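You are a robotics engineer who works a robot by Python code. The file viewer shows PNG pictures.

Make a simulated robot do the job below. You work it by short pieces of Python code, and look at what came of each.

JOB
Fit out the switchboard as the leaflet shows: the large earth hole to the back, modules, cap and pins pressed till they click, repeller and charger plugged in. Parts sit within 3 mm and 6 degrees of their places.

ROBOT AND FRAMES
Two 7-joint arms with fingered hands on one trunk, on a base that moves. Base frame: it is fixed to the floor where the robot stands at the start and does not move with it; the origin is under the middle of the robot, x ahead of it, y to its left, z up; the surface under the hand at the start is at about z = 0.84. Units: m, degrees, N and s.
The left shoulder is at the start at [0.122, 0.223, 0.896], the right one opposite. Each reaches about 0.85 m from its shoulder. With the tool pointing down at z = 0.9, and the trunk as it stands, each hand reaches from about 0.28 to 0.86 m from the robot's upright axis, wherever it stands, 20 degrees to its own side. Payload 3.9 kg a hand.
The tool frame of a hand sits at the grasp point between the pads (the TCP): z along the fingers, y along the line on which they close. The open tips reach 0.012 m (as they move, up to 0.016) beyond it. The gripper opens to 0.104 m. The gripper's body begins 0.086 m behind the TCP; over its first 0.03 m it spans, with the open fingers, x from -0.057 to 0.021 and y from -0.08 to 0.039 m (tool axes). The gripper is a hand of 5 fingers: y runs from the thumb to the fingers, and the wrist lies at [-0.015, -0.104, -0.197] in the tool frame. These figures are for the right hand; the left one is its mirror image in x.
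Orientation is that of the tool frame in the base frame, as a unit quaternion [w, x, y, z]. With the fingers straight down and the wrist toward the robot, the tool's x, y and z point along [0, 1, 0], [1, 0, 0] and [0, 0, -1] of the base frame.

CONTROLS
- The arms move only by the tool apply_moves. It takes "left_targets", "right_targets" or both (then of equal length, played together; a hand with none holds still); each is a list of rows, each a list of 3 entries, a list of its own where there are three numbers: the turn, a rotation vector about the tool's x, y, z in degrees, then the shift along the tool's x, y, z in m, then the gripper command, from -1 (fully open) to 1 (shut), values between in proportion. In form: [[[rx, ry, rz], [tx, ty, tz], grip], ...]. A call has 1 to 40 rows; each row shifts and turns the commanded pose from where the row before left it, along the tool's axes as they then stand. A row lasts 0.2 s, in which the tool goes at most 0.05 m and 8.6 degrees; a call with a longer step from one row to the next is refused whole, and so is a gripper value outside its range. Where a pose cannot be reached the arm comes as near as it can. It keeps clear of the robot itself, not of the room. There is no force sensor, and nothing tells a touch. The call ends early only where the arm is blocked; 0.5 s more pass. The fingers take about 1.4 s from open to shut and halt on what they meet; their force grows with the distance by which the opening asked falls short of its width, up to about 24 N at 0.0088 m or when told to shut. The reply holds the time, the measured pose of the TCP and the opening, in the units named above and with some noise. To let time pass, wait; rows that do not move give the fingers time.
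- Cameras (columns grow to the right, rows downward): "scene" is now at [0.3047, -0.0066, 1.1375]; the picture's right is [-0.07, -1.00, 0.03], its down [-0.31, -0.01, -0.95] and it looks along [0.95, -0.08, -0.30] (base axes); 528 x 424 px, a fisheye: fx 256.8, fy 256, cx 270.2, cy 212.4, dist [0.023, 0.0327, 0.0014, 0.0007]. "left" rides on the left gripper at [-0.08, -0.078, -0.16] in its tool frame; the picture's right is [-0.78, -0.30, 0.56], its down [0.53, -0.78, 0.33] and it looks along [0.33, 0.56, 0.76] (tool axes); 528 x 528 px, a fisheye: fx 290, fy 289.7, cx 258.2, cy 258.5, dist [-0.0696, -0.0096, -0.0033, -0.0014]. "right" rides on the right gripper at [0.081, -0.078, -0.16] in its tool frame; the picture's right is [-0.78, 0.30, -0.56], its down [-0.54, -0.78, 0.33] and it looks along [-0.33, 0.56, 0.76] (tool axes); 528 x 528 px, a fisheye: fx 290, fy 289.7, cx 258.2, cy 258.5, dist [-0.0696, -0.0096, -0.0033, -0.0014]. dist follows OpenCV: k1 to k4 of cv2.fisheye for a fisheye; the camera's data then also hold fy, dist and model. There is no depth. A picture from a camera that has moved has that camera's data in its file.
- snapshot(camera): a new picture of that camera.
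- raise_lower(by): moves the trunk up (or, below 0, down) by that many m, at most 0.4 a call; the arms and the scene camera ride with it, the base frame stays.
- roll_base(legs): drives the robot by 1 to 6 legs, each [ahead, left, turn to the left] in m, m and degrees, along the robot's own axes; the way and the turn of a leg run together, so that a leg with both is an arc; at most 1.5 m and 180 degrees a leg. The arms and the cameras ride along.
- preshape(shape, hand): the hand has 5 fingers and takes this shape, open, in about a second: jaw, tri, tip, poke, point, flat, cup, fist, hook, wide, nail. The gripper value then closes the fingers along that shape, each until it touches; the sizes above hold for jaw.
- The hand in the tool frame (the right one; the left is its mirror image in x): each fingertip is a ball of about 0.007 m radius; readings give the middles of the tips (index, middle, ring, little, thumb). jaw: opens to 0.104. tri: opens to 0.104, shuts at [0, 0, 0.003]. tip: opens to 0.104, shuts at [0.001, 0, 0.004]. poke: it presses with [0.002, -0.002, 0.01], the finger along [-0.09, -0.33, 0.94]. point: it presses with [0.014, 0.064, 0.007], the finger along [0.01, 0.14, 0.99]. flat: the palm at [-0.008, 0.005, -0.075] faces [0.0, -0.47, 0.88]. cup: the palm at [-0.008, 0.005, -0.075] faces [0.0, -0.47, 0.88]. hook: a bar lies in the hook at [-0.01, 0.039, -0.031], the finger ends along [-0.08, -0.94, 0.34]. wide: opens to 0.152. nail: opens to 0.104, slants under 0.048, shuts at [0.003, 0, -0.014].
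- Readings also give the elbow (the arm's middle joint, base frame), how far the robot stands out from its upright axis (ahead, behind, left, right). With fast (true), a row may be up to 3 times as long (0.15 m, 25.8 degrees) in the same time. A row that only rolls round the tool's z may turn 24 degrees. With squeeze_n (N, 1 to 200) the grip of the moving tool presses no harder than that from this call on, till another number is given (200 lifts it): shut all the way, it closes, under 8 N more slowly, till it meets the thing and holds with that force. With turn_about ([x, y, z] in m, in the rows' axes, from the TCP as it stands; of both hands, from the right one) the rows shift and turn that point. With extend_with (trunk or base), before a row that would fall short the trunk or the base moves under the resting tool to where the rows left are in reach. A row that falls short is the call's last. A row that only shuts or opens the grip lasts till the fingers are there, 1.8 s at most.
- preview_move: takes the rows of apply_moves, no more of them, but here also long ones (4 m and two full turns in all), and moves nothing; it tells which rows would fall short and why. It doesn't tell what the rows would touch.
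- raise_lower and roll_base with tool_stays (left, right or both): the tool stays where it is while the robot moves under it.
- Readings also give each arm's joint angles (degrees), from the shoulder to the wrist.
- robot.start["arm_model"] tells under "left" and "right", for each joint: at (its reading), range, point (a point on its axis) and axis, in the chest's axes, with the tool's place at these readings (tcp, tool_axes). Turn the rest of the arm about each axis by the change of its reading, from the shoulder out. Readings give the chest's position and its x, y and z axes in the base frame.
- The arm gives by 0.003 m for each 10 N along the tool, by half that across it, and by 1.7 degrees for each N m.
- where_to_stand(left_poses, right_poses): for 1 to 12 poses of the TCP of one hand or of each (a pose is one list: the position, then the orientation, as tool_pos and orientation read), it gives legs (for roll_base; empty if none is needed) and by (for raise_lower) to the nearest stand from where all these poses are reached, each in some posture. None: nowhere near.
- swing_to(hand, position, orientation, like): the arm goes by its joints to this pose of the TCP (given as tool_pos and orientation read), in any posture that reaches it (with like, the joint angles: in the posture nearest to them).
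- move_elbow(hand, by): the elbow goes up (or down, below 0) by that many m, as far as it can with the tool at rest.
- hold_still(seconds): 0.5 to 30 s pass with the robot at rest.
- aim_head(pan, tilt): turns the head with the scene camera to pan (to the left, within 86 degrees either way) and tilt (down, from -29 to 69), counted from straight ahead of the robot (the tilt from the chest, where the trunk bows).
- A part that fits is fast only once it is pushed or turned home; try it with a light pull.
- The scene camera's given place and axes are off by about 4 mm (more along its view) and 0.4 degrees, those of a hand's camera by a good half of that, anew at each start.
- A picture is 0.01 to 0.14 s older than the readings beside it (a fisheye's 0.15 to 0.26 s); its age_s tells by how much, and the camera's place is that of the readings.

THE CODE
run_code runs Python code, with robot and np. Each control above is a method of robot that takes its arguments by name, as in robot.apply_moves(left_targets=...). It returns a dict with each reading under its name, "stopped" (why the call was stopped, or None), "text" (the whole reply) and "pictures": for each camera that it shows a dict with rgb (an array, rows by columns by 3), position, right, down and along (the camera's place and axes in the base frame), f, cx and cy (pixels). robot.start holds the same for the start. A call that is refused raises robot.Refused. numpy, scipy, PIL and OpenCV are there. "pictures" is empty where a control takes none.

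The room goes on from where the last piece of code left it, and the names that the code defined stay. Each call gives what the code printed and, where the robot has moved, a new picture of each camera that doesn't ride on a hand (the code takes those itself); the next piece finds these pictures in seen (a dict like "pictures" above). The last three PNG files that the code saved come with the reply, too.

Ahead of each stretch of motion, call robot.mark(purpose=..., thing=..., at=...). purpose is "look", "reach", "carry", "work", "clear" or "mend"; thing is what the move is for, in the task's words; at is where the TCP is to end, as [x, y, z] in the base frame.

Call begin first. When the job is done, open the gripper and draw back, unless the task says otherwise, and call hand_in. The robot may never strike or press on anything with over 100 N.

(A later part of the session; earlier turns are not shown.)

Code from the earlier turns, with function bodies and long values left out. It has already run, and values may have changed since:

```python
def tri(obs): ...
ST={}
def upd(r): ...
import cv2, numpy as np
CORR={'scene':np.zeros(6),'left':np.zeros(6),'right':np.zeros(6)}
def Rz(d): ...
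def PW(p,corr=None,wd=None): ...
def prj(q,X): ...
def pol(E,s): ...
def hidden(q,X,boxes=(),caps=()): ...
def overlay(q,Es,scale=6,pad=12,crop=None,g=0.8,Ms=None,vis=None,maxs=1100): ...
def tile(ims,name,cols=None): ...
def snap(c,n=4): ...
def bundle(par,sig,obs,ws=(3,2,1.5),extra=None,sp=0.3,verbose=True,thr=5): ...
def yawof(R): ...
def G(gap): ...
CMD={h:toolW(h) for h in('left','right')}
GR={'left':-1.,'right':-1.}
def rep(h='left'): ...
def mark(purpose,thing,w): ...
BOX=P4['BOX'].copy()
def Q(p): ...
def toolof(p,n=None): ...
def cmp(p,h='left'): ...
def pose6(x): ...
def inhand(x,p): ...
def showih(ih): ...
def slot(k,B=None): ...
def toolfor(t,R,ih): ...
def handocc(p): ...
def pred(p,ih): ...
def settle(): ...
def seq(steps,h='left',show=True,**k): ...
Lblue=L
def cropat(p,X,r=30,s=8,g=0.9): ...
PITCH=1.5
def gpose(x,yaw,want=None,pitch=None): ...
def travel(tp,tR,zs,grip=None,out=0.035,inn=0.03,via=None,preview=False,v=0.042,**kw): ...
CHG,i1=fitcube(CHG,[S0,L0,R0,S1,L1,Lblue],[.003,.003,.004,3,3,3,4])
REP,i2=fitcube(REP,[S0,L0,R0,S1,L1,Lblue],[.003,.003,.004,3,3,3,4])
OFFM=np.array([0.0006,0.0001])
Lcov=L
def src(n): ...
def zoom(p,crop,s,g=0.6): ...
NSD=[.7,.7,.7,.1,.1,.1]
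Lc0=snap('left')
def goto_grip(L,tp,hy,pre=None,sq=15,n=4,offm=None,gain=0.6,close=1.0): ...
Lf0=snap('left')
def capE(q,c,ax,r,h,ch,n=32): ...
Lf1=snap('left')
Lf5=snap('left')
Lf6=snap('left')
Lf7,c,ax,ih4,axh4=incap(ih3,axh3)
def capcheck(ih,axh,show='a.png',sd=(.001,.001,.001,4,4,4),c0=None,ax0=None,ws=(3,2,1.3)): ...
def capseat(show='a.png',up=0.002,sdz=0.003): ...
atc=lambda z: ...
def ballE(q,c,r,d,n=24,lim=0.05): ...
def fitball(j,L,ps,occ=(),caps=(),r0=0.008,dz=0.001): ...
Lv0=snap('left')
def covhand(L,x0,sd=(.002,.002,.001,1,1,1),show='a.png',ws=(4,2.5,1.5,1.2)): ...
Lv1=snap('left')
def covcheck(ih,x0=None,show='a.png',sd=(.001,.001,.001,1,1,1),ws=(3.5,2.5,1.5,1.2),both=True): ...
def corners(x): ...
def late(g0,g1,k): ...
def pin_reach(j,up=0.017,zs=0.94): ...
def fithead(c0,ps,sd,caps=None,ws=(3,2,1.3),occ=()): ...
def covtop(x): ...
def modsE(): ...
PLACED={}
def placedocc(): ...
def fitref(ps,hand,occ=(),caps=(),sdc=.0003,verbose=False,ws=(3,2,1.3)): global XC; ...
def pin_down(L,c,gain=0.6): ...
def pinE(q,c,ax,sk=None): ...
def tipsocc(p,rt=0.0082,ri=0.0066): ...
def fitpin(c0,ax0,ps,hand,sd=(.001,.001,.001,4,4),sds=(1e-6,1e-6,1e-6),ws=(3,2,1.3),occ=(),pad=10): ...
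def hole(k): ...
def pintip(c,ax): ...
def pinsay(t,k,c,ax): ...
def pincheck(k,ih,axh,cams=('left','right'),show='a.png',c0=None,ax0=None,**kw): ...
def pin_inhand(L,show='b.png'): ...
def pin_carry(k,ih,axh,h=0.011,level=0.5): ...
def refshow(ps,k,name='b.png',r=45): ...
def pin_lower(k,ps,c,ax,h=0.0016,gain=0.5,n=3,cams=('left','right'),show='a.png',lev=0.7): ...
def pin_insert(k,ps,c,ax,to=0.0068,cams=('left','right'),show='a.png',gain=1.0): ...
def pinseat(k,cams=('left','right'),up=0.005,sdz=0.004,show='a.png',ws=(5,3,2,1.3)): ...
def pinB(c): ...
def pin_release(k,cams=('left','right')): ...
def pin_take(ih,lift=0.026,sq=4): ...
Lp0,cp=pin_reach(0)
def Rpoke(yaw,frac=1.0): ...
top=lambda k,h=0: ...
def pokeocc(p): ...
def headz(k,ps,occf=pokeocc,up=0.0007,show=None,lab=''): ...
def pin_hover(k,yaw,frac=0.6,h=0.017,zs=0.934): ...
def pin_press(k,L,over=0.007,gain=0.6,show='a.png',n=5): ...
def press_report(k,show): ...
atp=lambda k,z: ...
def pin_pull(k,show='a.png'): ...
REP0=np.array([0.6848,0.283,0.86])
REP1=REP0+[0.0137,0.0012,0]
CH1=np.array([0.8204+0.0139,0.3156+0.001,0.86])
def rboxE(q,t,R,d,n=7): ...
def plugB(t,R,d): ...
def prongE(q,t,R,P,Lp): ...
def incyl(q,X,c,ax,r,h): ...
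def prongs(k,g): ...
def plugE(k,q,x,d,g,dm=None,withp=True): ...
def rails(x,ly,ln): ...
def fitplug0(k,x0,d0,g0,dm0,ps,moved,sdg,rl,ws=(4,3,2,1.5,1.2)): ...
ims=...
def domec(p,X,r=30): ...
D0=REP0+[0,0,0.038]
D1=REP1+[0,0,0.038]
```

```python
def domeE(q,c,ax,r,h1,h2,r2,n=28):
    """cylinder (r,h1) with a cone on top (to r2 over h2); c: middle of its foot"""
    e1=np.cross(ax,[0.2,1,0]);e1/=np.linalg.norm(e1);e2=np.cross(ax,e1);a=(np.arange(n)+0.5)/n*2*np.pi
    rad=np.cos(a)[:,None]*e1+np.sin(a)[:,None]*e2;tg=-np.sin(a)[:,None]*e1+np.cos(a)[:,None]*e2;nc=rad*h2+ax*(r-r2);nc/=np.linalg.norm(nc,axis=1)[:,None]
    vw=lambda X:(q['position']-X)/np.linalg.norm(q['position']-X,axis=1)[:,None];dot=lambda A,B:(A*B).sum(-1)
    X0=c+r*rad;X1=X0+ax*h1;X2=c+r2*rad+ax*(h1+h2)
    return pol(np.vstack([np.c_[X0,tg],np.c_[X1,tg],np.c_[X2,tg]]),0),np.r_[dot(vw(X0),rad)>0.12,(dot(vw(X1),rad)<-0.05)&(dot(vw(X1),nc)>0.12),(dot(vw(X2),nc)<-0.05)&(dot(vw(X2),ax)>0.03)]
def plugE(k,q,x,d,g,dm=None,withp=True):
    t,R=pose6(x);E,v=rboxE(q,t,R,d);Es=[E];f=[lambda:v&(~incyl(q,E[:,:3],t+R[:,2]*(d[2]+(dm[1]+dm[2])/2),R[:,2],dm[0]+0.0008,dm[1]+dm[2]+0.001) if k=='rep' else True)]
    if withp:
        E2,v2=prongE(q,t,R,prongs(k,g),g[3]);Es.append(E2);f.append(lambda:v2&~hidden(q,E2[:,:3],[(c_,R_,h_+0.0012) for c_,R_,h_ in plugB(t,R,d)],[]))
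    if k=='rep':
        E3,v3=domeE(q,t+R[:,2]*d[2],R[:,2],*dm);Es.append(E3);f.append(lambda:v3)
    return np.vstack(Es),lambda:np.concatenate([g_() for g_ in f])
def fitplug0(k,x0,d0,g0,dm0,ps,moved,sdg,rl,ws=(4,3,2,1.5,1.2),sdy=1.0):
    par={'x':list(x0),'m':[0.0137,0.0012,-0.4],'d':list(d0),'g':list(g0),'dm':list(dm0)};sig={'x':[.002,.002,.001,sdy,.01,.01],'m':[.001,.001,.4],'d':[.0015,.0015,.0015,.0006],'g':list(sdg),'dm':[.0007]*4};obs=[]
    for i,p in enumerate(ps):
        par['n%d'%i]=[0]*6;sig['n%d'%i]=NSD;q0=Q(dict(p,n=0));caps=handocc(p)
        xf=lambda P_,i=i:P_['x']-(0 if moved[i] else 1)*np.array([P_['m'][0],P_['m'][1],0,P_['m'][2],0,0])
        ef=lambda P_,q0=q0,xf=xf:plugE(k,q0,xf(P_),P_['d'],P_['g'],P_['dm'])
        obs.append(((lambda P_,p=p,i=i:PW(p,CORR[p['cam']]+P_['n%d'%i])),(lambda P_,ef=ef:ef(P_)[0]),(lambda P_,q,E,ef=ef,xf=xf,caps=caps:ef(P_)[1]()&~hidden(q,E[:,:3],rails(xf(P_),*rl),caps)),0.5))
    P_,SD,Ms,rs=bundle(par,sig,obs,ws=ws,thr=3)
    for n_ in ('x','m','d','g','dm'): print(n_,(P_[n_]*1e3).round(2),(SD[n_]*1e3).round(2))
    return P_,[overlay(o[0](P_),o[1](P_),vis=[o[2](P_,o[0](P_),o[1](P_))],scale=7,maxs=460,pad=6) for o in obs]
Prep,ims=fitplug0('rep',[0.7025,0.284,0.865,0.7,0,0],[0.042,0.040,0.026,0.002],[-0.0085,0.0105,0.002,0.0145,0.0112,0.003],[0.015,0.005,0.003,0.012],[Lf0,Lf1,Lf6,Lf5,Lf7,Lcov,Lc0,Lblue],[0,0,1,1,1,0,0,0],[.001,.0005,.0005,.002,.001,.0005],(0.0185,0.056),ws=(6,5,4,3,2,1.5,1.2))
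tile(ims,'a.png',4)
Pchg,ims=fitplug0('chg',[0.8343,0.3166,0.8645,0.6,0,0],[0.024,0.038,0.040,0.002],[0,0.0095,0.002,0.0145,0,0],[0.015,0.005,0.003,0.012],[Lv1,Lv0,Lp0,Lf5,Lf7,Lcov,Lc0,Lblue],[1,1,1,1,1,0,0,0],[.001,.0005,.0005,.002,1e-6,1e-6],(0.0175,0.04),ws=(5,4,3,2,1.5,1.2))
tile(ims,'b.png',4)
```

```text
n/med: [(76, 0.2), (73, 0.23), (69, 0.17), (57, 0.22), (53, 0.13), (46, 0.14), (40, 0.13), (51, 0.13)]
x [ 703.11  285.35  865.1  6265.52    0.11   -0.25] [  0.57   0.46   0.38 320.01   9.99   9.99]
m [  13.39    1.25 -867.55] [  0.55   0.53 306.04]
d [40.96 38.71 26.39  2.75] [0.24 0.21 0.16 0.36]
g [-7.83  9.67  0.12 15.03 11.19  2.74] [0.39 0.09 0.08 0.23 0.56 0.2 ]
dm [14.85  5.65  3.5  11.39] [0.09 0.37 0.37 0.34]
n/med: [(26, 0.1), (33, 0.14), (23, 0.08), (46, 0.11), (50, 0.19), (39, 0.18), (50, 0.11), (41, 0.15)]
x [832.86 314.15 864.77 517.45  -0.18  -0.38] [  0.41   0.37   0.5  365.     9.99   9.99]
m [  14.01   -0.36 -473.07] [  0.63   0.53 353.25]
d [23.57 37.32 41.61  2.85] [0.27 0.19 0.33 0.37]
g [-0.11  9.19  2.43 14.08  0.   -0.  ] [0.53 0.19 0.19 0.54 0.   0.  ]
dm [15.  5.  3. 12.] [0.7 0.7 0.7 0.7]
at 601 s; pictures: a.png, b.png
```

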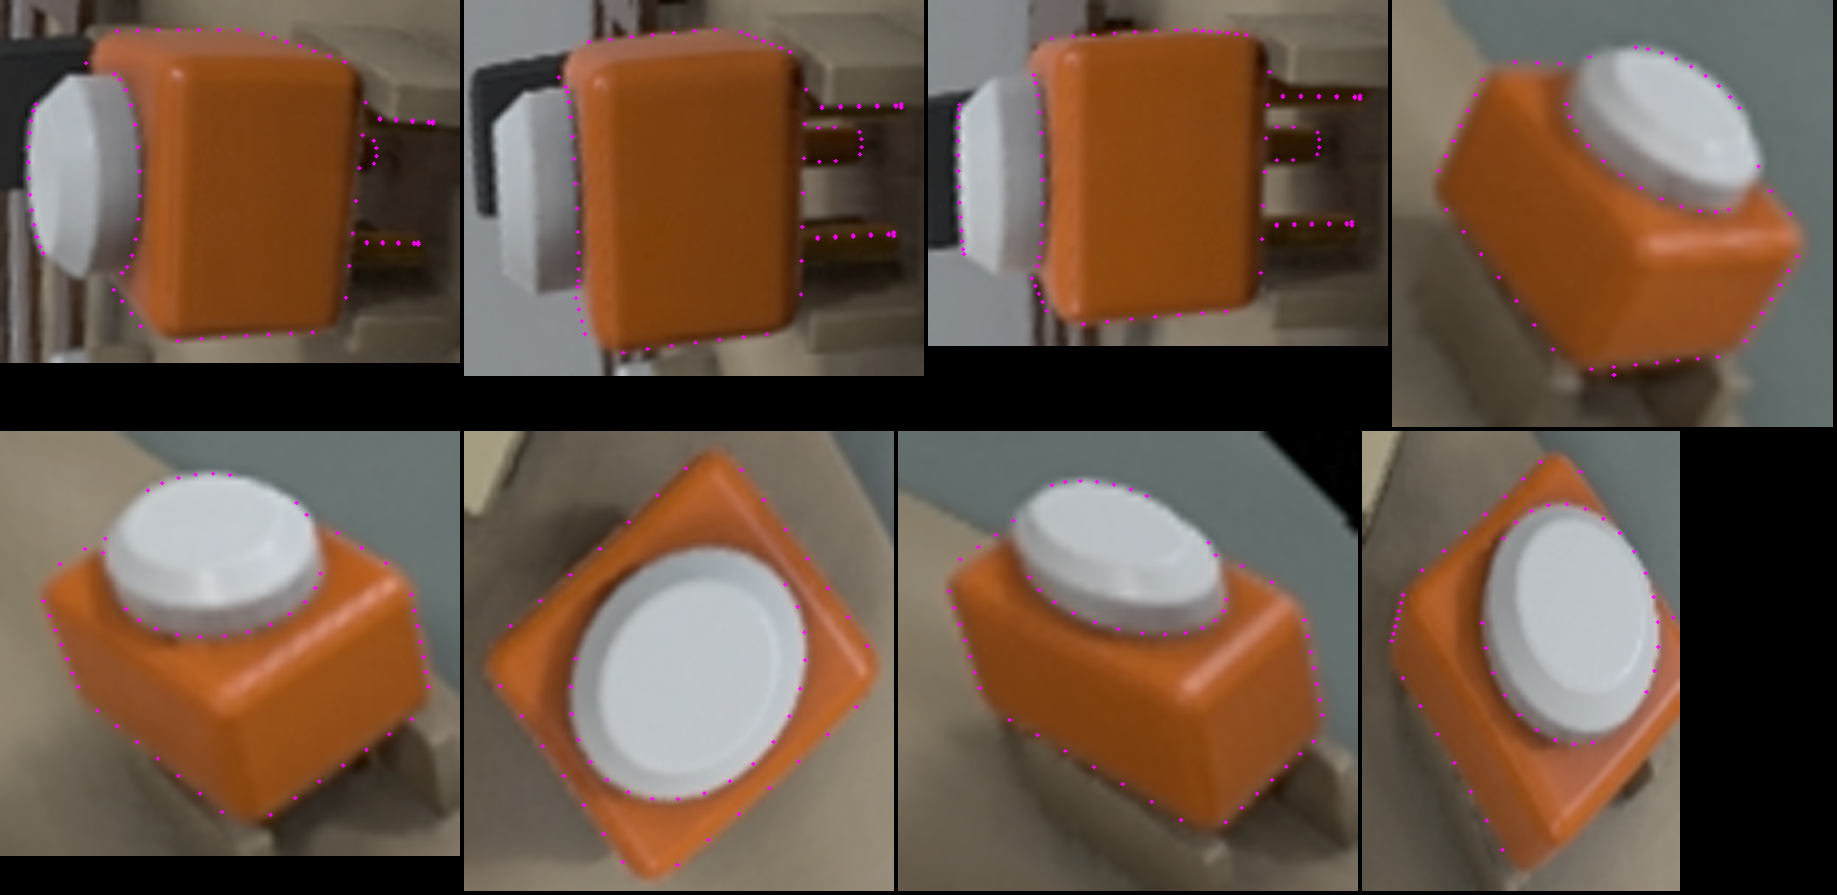

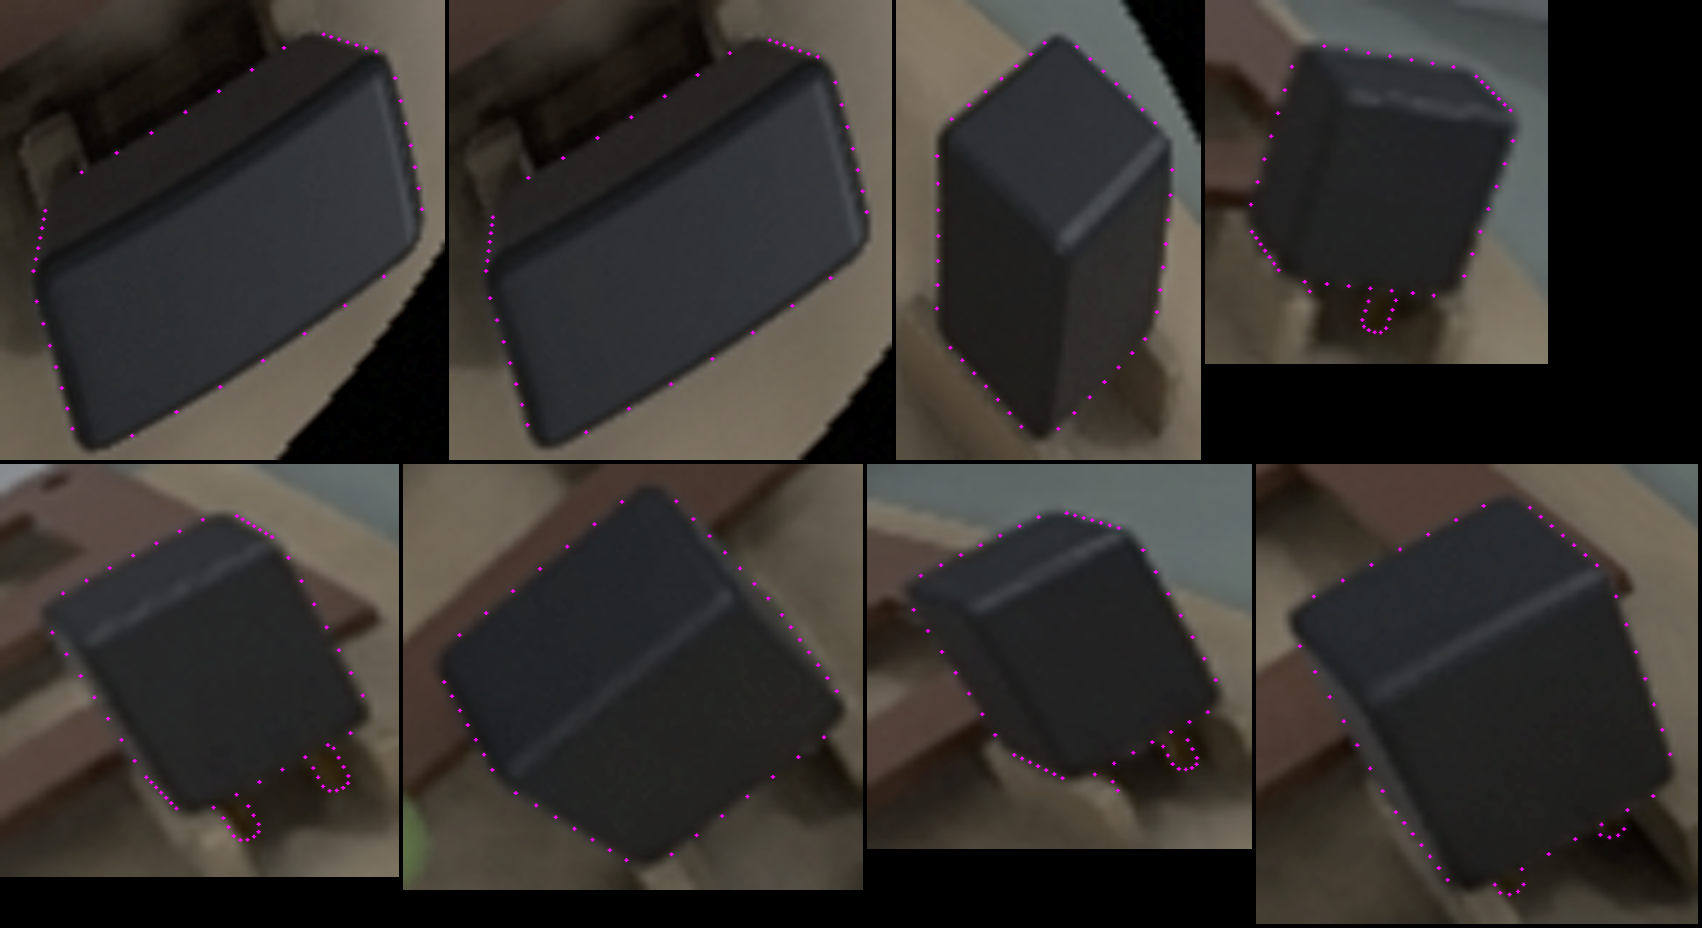

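```python
PLG={'rep':dict(x=Prep['x'].copy(),d=Prep['d'].copy(),g=np.array([-0.00845,0.0105,0.002,0.0148,0.0112,0.003]),dm=Prep['dm'].copy(),slot='sock3',name='repeller',grip=0.006,gap=0.058,rl=(0.0185,0.056)),
     'chg':dict(x=Pchg['x'].copy(),d=Pchg['d'].copy(),g=np.array([0,0.0095,0.002,0.0148,0,0]),dm=Pchg['dm'].copy(),slot='sock2',name='charger',grip=0.012,gap=0.042,rl=(0.0175,0.04))}
def gripocc(p):
    a,R=toolof(p);T=np.array(p['st']['left_fingertips']);caps=[]
    for j,d,r in ((0,np.array([0,0.35,-1]),0.008),(1,np.array([0,0.35,-1]),0.008),(4,np.array([0.0,-0.35,-1]),0.0095)):
        d=d/np.linalg.norm(d);caps+=[(a+R@(T[j]+d*s),r+s*0.11) for s in np.arange(0,0.07,0.004)]
    return caps+handocc(p)[-10:]
def fitplug(k,x0,ps,hand,sd,ws=(3,2,1.3),occ=(),sdg=None,withp=True):
    M=PLG[k];caps=gripocc(hand) if hand is not None else [];obs=[]
    for p in ps:
        q=Q(p);ef=lambda P_,q=q:plugE(k,q,P_['x'],M['d'],P_['g'],M['dm'],withp)
        obs.append(((lambda P_,q=q:q),(lambda P_,ef=ef:ef(P_)[0]),(lambda P_,q,E,ef=ef:ef(P_)[1]()&~hidden(q,E[:,:3],list(occ),caps)),0.5))
    P_,SD,Ms,rs=bundle({'x':list(x0),'g':list(M['g'])},{'x':list(sd),'g':[1e-6]*6 if sdg is None else list(sdg)},obs,ws=ws,thr=3,verbose=False)
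    if sdg is not None: print('  prongs',(P_['g']*1e3).round(2),(SD['g']*1e3).round(2))
    return P_['x'],[overlay(o[0](P_),o[1](P_),vis=[o[2](P_,o[0](P_),o[1](P_))],scale=8,maxs=620,pad=12) for o in obs]
def plug_want(k): M=PLG[k];return np.array([0.0004,0,M['d'][2]-M['grip']])
def plug_reach(k,up):
    M=PLG[k];tp,tR=gpose(M['x'],M['x'][3],plug_want(k));mark('reach',M['name'],tp)
    travel(tp+[0,0,up],tR,0.945,grip=G(M['gap']),sq=200,inn=0.02);settle();print(ST['left_fingertips'])
    L=snap('left');cmp(L);x,ims=fitplug(k,M['x'],[L],L,(.002,.002,.0005,1.5,.01,.01),ws=(4,3,2,1.3),occ=rails(M['x'],*M['rl']))
    print('  moved from the earlier fit by',((x-M['x'])[:3]*1e3).round(1),round(x[3]-M['x'][3],1));tile(ims+[zoom(L,(180,210,370,400),4,0.8)],'a.png');return L,x
p,R=CMD['left'];mark('clear','pin',p+[0,0,0.025])
seq([(p+[0,0,0.004],G(0.024),1),(p+[0,0,0.025],None,2)],show=False,squeeze_n=200)
upd(robot.preshape(shape='tri',hand='left'));GR['left']=-1
Lr0,xr=plug_reach('rep',0.022)
```

```text
t 607.1 left at [0.705  0.2859 0.9069] yaw 5.8 | off cmd mm [ 1.4  0.9 -0.6] deg [-0.02 -0.12 -0.42] gap 0.0574
[[-0.0085, 0.0359, 0.0043], [0.0085, 0.0362, 0.0045], [0.0251, -0.0071, -0.0548], [0.0366, -0.0081, -0.0617], [-0.0003, -0.0368, 0.0034]]
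  cam-derived tool [0.7049 0.2869 0.9068] off cmd mm [ 1.19  1.93 -0.7 ] deg [-0.06 -0.04 -0.38]
  moved from the earlier fit by [-0.8 -0.9 -0.3] 0.7
at 608 s; pictures: scene, a.png
```

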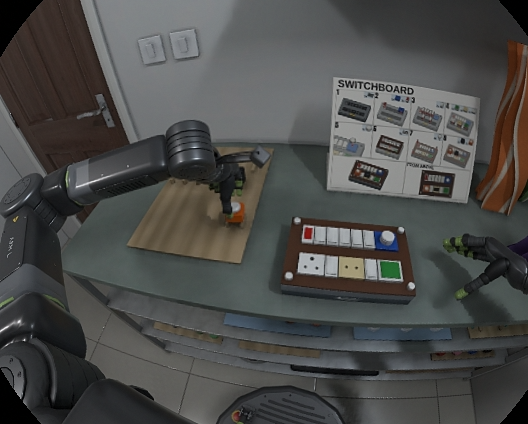

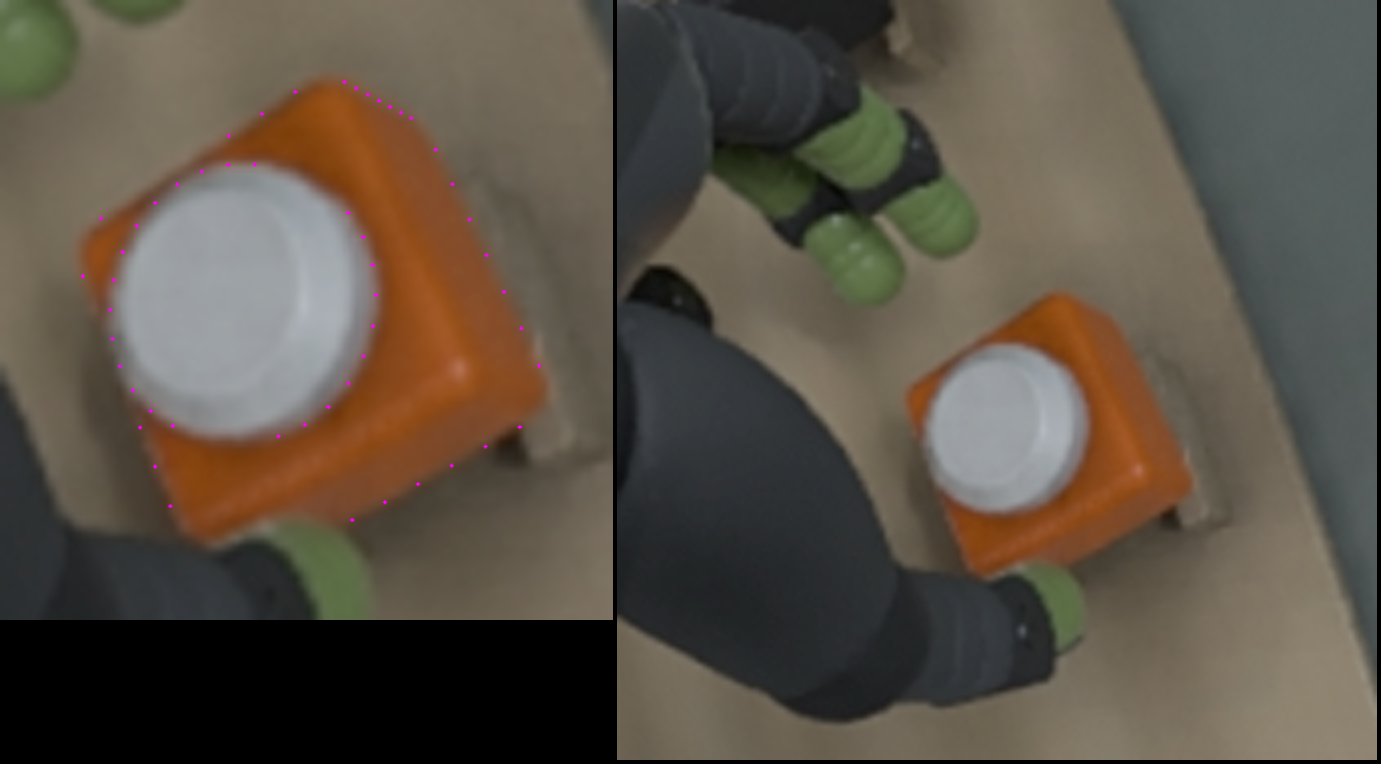

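```python
from PIL import Image
Image.fromarray(Lr0['rgb']).resize((1056,1056),Image.LANCZOS).save('a.png')
Rr=snap('right');Image.fromarray(Rr['rgb']).resize((1056,1056),Image.LANCZOS).save('b.png')
S_=snap('scene');Image.fromarray(S_['rgb']).resize((1056,848),Image.LANCZOS).save('c.png')
cmp(Lr0);print(CMD['left'],OFFM,PITCH,ST['left_fingertips'])
tp,tR=gpose(xr,xr[3],plug_want('rep'));print(tp)
```

```text
cam-derived tool [0.7049 0.2869 0.9068] off cmd mm [ 1.19  1.93 -0.7 ] deg [-0.06 -0.04 -0.38]
(array([0.7037, 0.285 , 0.9075]), array([[-0.1091,  0.9937, -0.026 ],
       [ 0.994 ,  0.1091, -0.0029],
       [ 0.    , -0.0262, -0.9997]])) [0.0006 0.0001] 1.5 [[-0.0085, 0.0359, 0.0043], [0.0085, 0.0362, 0.0045], [0.0251, -0.0071, -0.0548], [0.0366, -0.0081, -0.0617], [-0.0003, -0.0368, 0.0034]]
[0.7029 0.2841 0.8852]
at 608 s; pictures: a.png, b.png, c.png
```

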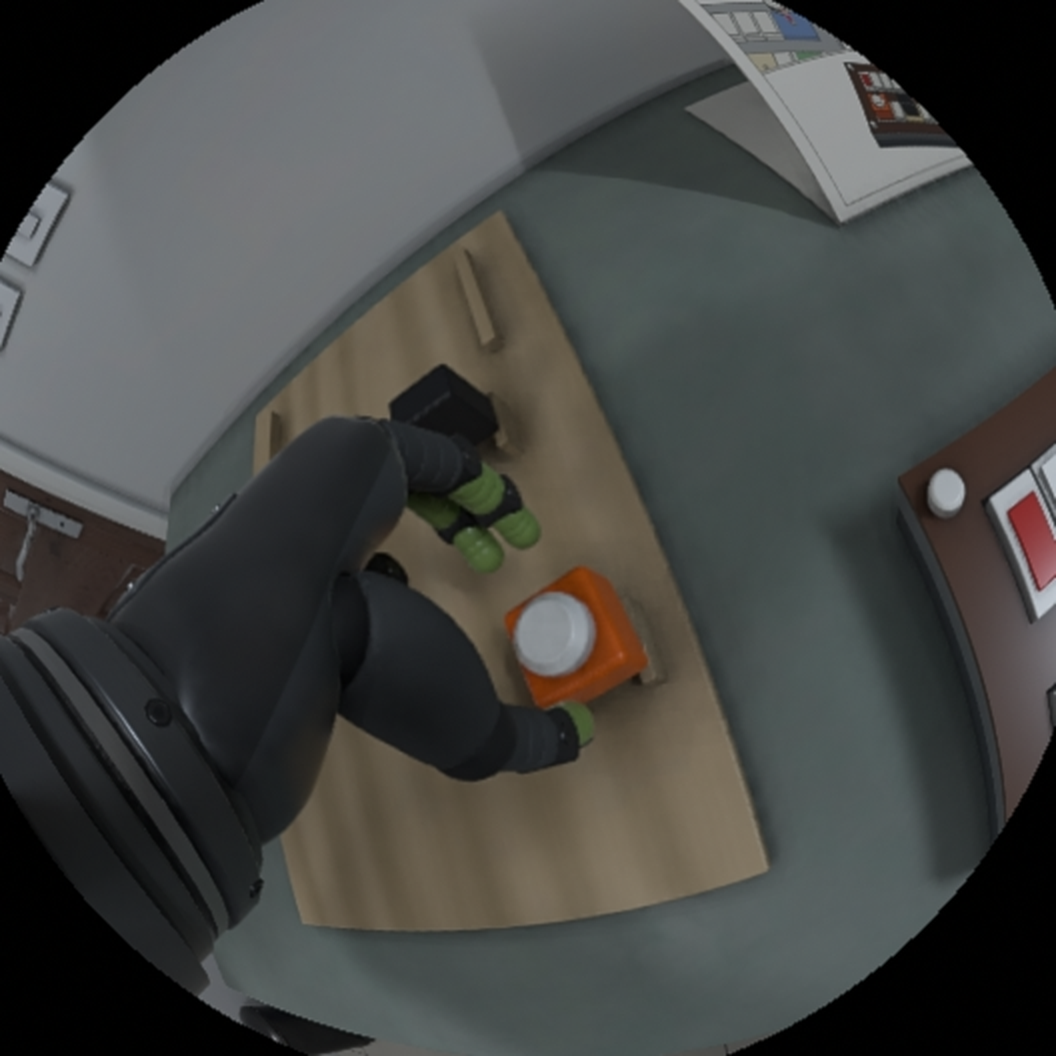

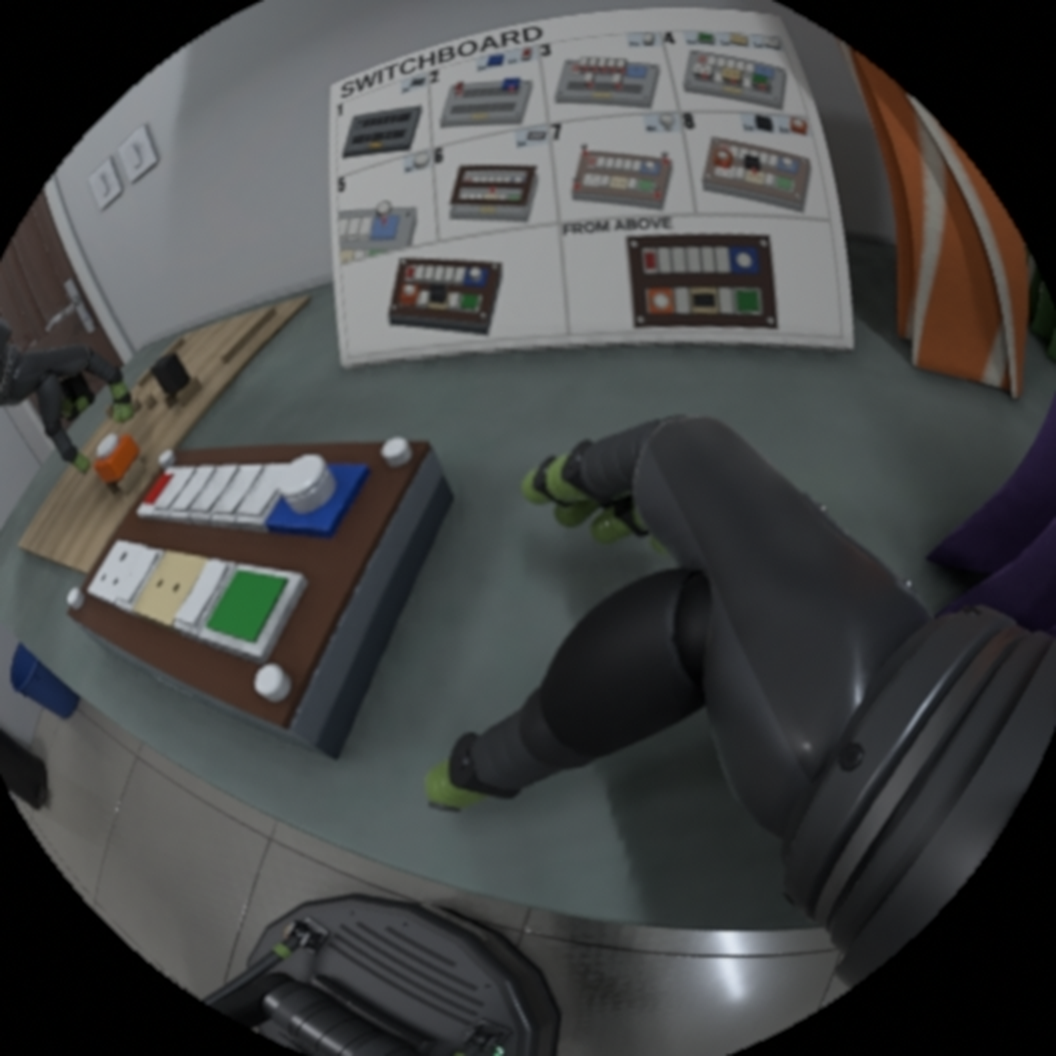

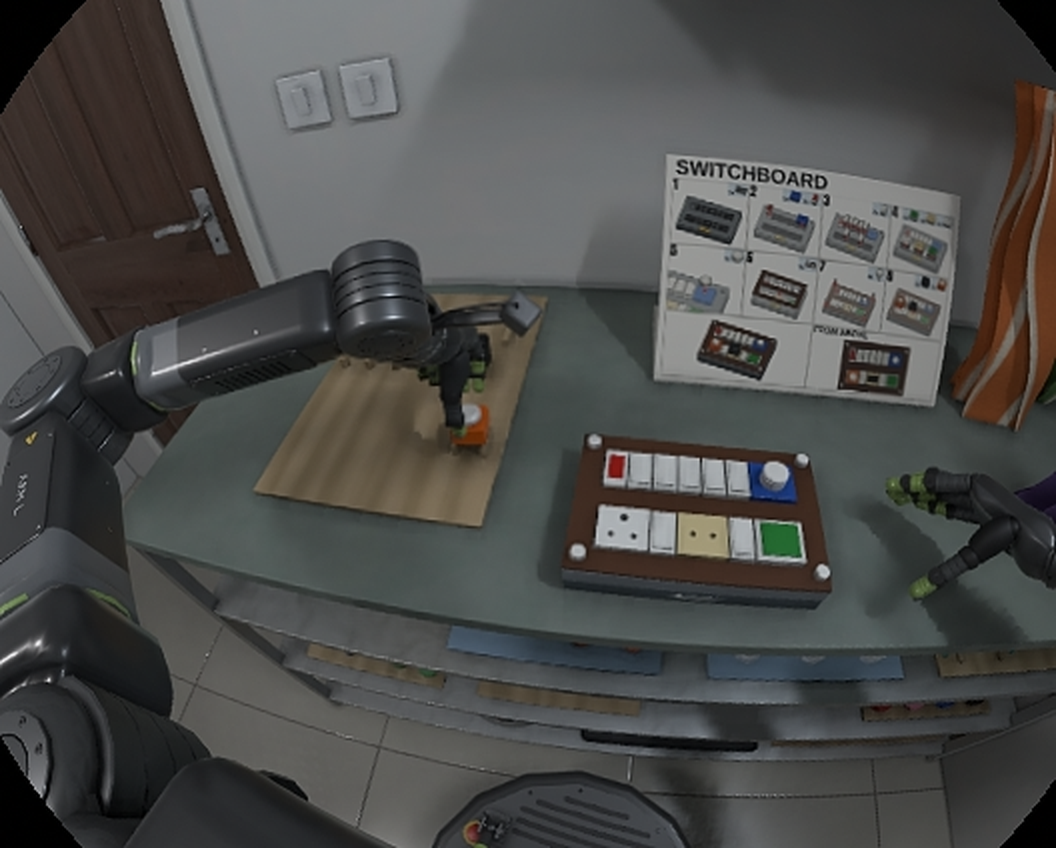

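```python
tp,tR=gpose(xr,xr[3],plug_want('rep'));mark('reach','repeller',tp)
goto_grip(Lr0,tp,xr[3],pre=G(0.053),sq=20)
print(ST['left_fingertips'])
Lr1=snap('left');cmp(Lr1)
xr1,ims=fitplug('rep',xr,[Lr1],Lr1,(.002,.002,.0007,2.5,1,1),ws=(4,3,2,1.3),occ=rails(xr,*PLG['rep']['rl']))
print(xr1,((xr1-xr)[:3]*1e3).round(2));ihr=inhand(xr1,Lr1);showih(ihr)
tile(ims+[zoom(Lr1,(180,210,370,400),4,0.8)],'a.png')
```

```text
descent mm [ -1.6  -1.8 -22.3] 1.1
t 610.7 left at [0.7027 0.2852 0.8861] yaw 7.2 | off cmd mm [0.7 1.9 0.9] deg [-0.04  0.04 -0.15] gap 0.0344
[[-0.009, 0.0254, 0.0039], [0.0079, 0.0253, 0.0035], [0.025, -0.0053, -0.0645], [0.0357, -0.0071, -0.0696], [0.0003, -0.0265, 0.0031]]
  cam-derived tool [0.7017 0.2839 0.8855] off cmd mm [-0.41  0.65  0.26] deg [-0.01  0.05 -0.13]
[ 0.7005  0.2841  0.8645  6.664  -0.0517  0.3827] [-1.87 -0.29 -0.3 ]
  in hand mm [ 0.38 -0.6  20.95] rot deg [-1.16  0.    0.58]
at 611 s; pictures: scene, a.png
```

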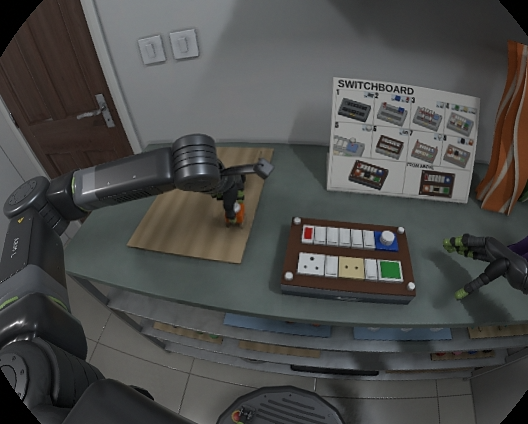

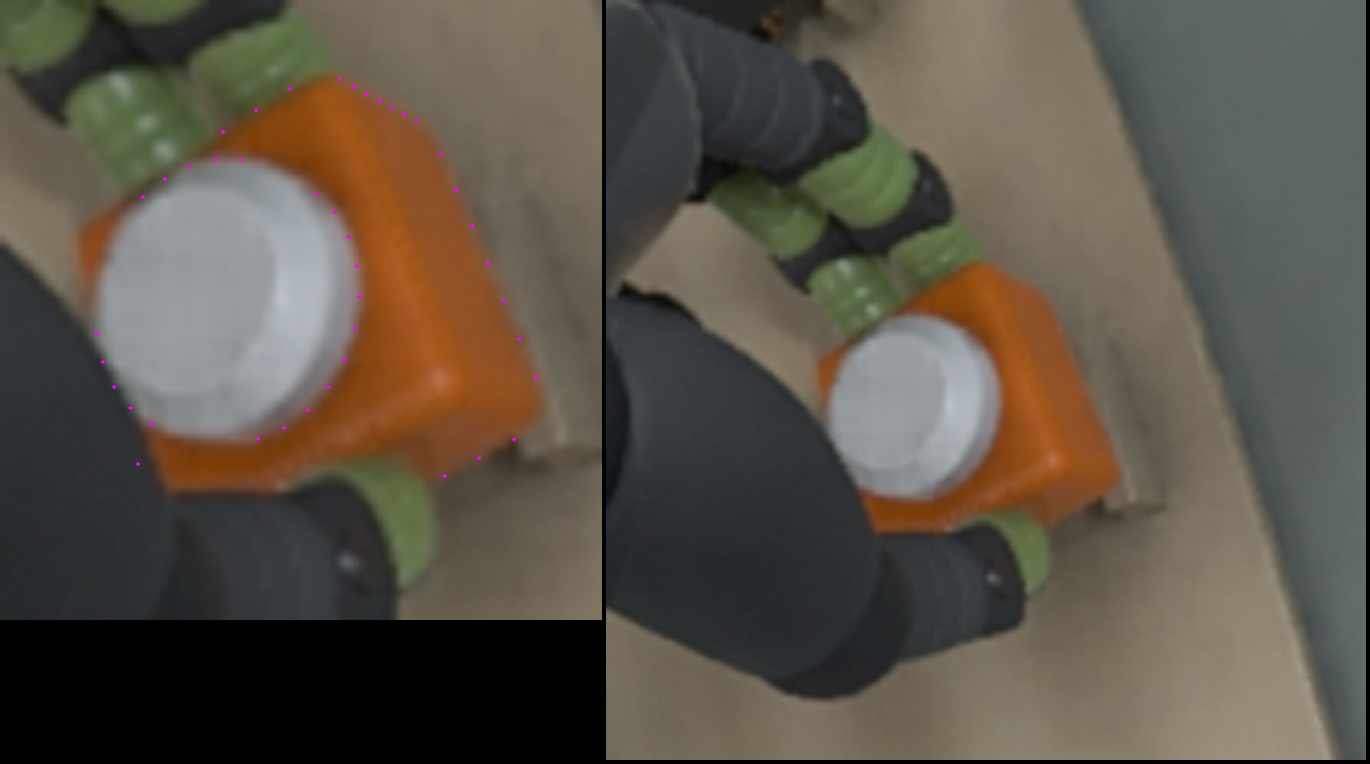

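```python
S3=np.r_[slot('sock3')[:2],BOX[2]+0.010];print(S3)
tp,tR=toolfor(S3+[0,0,0.0148+0.010],Rz(BOX[3]),ihr);print(tp,yawof(tR))
mark('carry','repeller',tp-[0,0,0.0248])
travel(tp,tR,0.955,out=0.04,inn=0.02);settle();rep();print(ST['left_fingertips'])
ps=[snap('left'),snap('right'),snap('scene')];cmp(ps[0])
x0=pred(ps[0],ihr);print(x0)
tile([zoom(ps[0],(180,210,370,400),4,0.8),cropat(ps[1],S3+[0,0,0.03],50,7,0.8),cropat(ps[2],S3+[0,0,0.03],40,8,0.8)],'a.png')
```

```text
[0.5811 0.1022 0.8893]
[0.5822 0.1018 0.935 ] 0.5778167133838055
t 613.0 left at [0.5816 0.0996 0.938 ] yaw 0.5 | off cmd mm [-0.5 -2.2  3. ] deg [-0.01  0.14 -0.03] gap 0.0342
t 613.5 left at [0.5828 0.0992 0.9362] yaw 0.5 | off cmd mm [ 0.6 -2.7  1.2] deg [-0.1   0.21 -0.03] gap 0.0342
[[-0.009, 0.0254, 0.0039], [0.0079, 0.0253, 0.0035], [0.025, -0.0032, -0.0645], [0.0368, -0.0047, -0.0711], [-0.0008, -0.0257, 0.0029]]
  cam-derived tool [0.5823 0.1005 0.9378] off cmd mm [ 0.11 -1.26  2.8 ] deg [-0.04  0.22 -0.07]
[ 0.5812  0.1009  0.9169 -0.0811 -0.0432  0.2207]
at 614 s; pictures: scene
```

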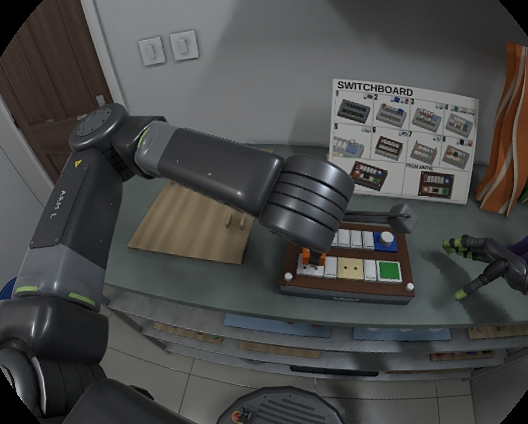

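```python
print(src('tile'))
PLACED['rep']=plugB(*pose6(x0),PLG['rep']['d'])
fitref(ps,ps[0],verbose=True);cmp(ps[0]);del PLACED['rep']
x0=pred(ps[0],ihr)
xh,ims=fitplug('rep',x0,ps,ps[0],(.0015,.0015,.001,2,2,2),ws=(3,2,1.3))
print('pred',x0);print('fit ',xh,((xh[:3]-S3)*1e3).round(2));showih(inhand(xh,ps[0]))
tile(ims,'a.png')
tile([zoom(ps[0],(180,210,370,400),4,0.8),cropat(ps[1],S3+[0,0,0.03],40,8,0.8),cropat(ps[2],S3+[0,0,0.03],30,10,0.8)],'b.png')
```

```text
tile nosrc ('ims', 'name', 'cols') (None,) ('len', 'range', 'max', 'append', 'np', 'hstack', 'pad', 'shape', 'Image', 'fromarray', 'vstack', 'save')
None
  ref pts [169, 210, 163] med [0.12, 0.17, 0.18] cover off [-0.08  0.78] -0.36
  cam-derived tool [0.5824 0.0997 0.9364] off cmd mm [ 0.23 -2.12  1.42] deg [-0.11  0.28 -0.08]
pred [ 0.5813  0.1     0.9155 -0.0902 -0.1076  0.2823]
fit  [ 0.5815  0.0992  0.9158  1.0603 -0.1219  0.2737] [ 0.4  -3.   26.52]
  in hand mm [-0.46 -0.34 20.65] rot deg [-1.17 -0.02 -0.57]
at 614 s; pictures: a.png
```

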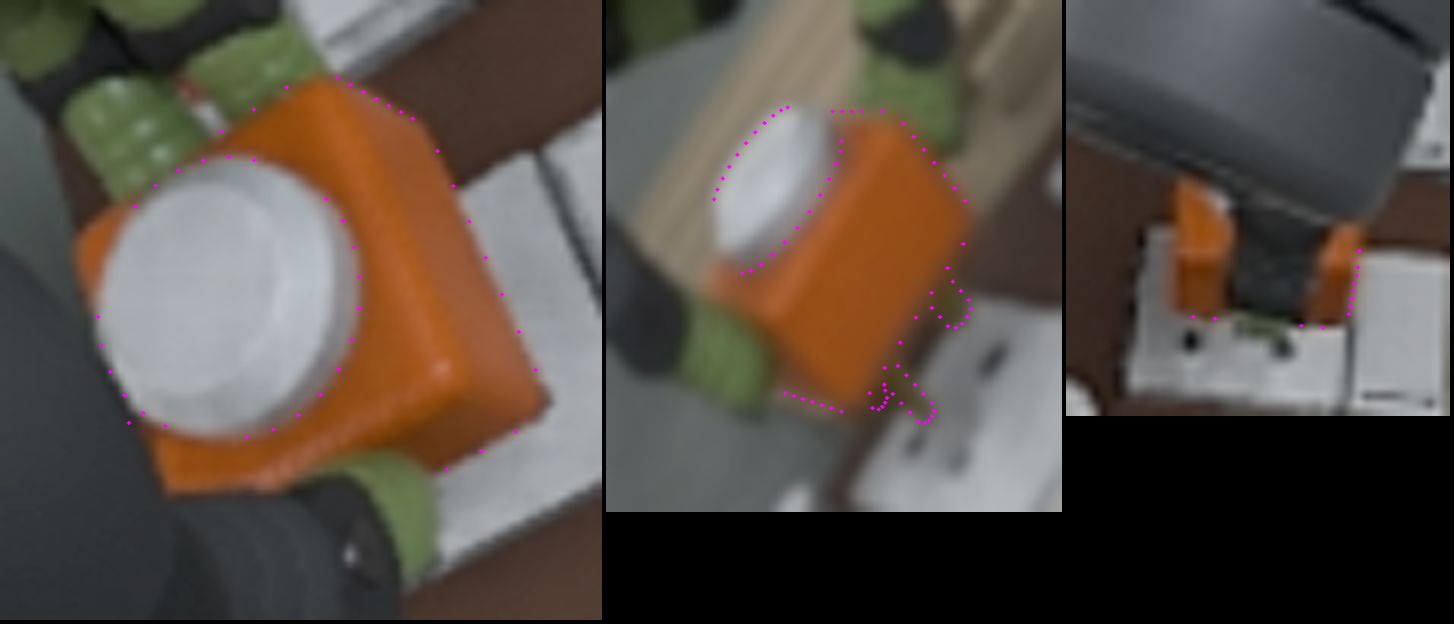

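```python
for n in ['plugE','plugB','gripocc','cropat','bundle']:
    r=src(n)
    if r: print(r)
tile([cropat(ps[1],S3+[0,0,0.02],30,14,0.8),cropat(ps[2],S3+[0,0,0.02],25,14,0.8)],'b.png')
```

```text
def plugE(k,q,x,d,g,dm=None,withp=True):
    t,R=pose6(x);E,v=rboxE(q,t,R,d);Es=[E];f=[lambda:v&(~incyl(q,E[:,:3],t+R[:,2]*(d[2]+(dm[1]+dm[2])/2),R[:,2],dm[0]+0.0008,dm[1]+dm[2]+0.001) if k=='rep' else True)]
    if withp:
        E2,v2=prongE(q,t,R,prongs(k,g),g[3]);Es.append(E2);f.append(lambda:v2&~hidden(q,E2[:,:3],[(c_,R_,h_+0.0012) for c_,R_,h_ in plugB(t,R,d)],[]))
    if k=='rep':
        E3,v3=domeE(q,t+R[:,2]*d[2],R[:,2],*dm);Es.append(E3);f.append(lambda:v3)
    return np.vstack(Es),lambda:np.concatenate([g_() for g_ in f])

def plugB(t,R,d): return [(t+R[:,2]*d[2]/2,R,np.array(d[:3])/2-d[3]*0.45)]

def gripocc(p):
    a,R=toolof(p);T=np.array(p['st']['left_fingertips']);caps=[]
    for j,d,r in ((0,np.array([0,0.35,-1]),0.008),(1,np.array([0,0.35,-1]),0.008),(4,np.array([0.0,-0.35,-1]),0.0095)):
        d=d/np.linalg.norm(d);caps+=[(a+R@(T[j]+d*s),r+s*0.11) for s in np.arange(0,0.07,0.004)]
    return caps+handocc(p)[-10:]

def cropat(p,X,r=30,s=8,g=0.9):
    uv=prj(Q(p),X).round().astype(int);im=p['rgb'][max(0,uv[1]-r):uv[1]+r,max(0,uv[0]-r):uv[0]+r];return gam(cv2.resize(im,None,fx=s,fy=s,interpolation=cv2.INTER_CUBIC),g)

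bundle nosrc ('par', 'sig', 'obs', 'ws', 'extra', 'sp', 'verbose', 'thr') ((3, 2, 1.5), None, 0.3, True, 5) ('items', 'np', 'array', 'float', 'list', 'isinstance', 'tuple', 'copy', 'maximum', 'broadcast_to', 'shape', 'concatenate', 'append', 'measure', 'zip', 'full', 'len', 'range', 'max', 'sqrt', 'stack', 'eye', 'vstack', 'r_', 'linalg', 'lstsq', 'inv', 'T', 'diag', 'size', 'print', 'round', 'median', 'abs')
at 614 s; pictures: b.png
```

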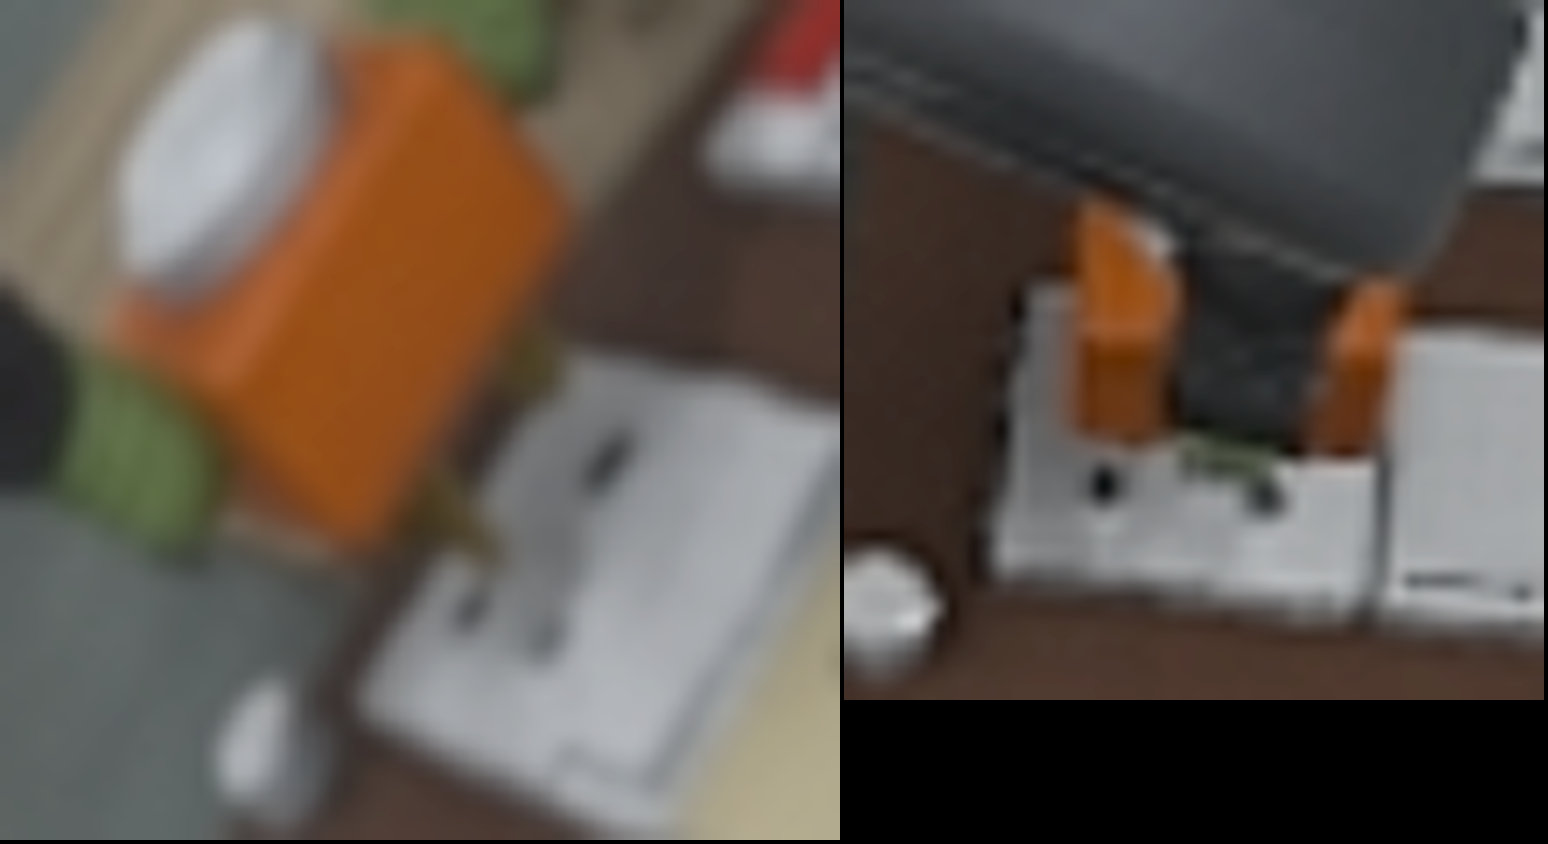

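```python
def plugfree(k,x0,ps,hand,sd,ws=(3,2,1.3),occ=(),sdd=(.002,.002,.001,.0008),sdm=(.0005,.0005,.0005,.0005),sdg=(1e-6,)*6,withp=True):
    M=PLG[k];caps=gripocc(hand) if hand is not None else [];obs=[]
    for p in ps:
        q=Q(p);ef=lambda P_,q=q:plugE(k,q,P_['x'],P_['d'],P_['g'],P_['dm'],withp)
        obs.append(((lambda P_,q=q:q),(lambda P_,ef=ef:ef(P_)[0]),(lambda P_,q,E,ef=ef:ef(P_)[1]()&~hidden(q,E[:,:3],list(occ),caps)),0.5))
    P_,SD,Ms,rs=bundle({'x':list(x0),'g':list(M['g']),'d':list(M['d']),'dm':list(M['dm'])},{'x':list(sd),'g':list(sdg),'d':list(sdd),'dm':list(sdm)},obs,ws=ws,thr=3,verbose=False)
    for n in ('x','d','dm','g'): print(' ',n,(P_[n]*([1e3]*3+[1]*3 if n=='x' else 1e3)).round(2),(SD[n]*([1e3]*3+[1]*3 if n=='x' else 1e3)).round(2))
    print('  med',[round(float(np.median(np.abs(r))),2) for r in rs if len(r)],[len(r) for r in rs])
    return P_,[overlay(o[0](P_),o[1](P_),vis=[o[2](P_,o[0](P_),o[1](P_))],scale=8,maxs=620,pad=12) for o in obs]
Pf,ims=plugfree('rep',xh,ps,ps[0],(.0015,.0015,.001,2,2,2))
Pf2,ims=plugfree('rep',xh,ps,ps[0],(.0015,.0015,.001,2,2,2),sdg=(.001,.0002,.0002,.001,.001,.0002))
tile(ims,'a.png')
# overlay the holes
def holesE(k):
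    c=np.r_[slot(k)[:2],BOX[2]+0.010];H=[(0.0112,0,0.00375),(-0.00845,0.0105,0.00277),(-0.00845,-0.0105,0.00277)] if k=='sock3' else [(0,0.0095,0.0027),(0,-0.0095,0.0027)]
    a=np.linspace(0,2*np.pi,12,endpoint=False);E=[]
    for u,v,r in H: E.append(np.c_[c[0]+u+r*np.cos(a),c[1]+v+r*np.sin(a),np.full(12,c[2]),-np.sin(a),np.cos(a),np.zeros(12)])
    return np.vstack(E)
print(np.shape(modsE()))
def dots(p,X,ctr,r,s,g=0.8):
    uv=prj(Q(p),ctr).round().astype(int);im=np.ascontiguousarray(cropat(p,ctr,r,s,g))
    for x in X:
        w=(prj(Q(p),x[:3])-(uv-r)+0.5)*s-0.5;cv2.circle(im,(int(round(w[0])),int(round(w[1]))),2,(255,0,255),-1)
    return im
tile([dots(ps[1],holesE('sock3'),S3+[0,0,0.01],25,14),dots(ps[2],holesE('sock3'),S3+[0,0,0.01],25,14)],'b.png')
```

```text
x [581.51  98.86 916.02   1.02  -0.75   0.43] [0.2  0.28 0.27 0.6  0.67 0.5 ]
  d [40.93 38.62 25.86  3.2 ] [0.52 0.44 0.39 0.64]
  dm [14.75  5.83  3.65 11.36] [0.14 0.38 0.39 0.47]
  g [-8.45 10.5   2.   14.8  11.2   3.  ] [0. 0. 0. 0. 0. 0.]
  med [0.16, 0.21, 0.2] [40, 69, 21]
  x [581.44  98.86 916.07   1.    -0.7    0.55] [0.25 0.3  0.35 0.61 0.72 0.6 ]
  d [40.97 38.62 25.8   3.17] [0.52 0.45 0.42 0.66]
  dm [14.73  5.8   3.67 11.37] [0.15 0.38 0.39 0.47]
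  g [-8.23 10.5   2.03 14.79 11.04  3.02] [0.47 0.2  0.18 0.5  0.67 0.19]
  med [0.16, 0.2, 0.18] [39, 69, 21]
(170, 7)
at 614 s; pictures: a.png, b.png
```

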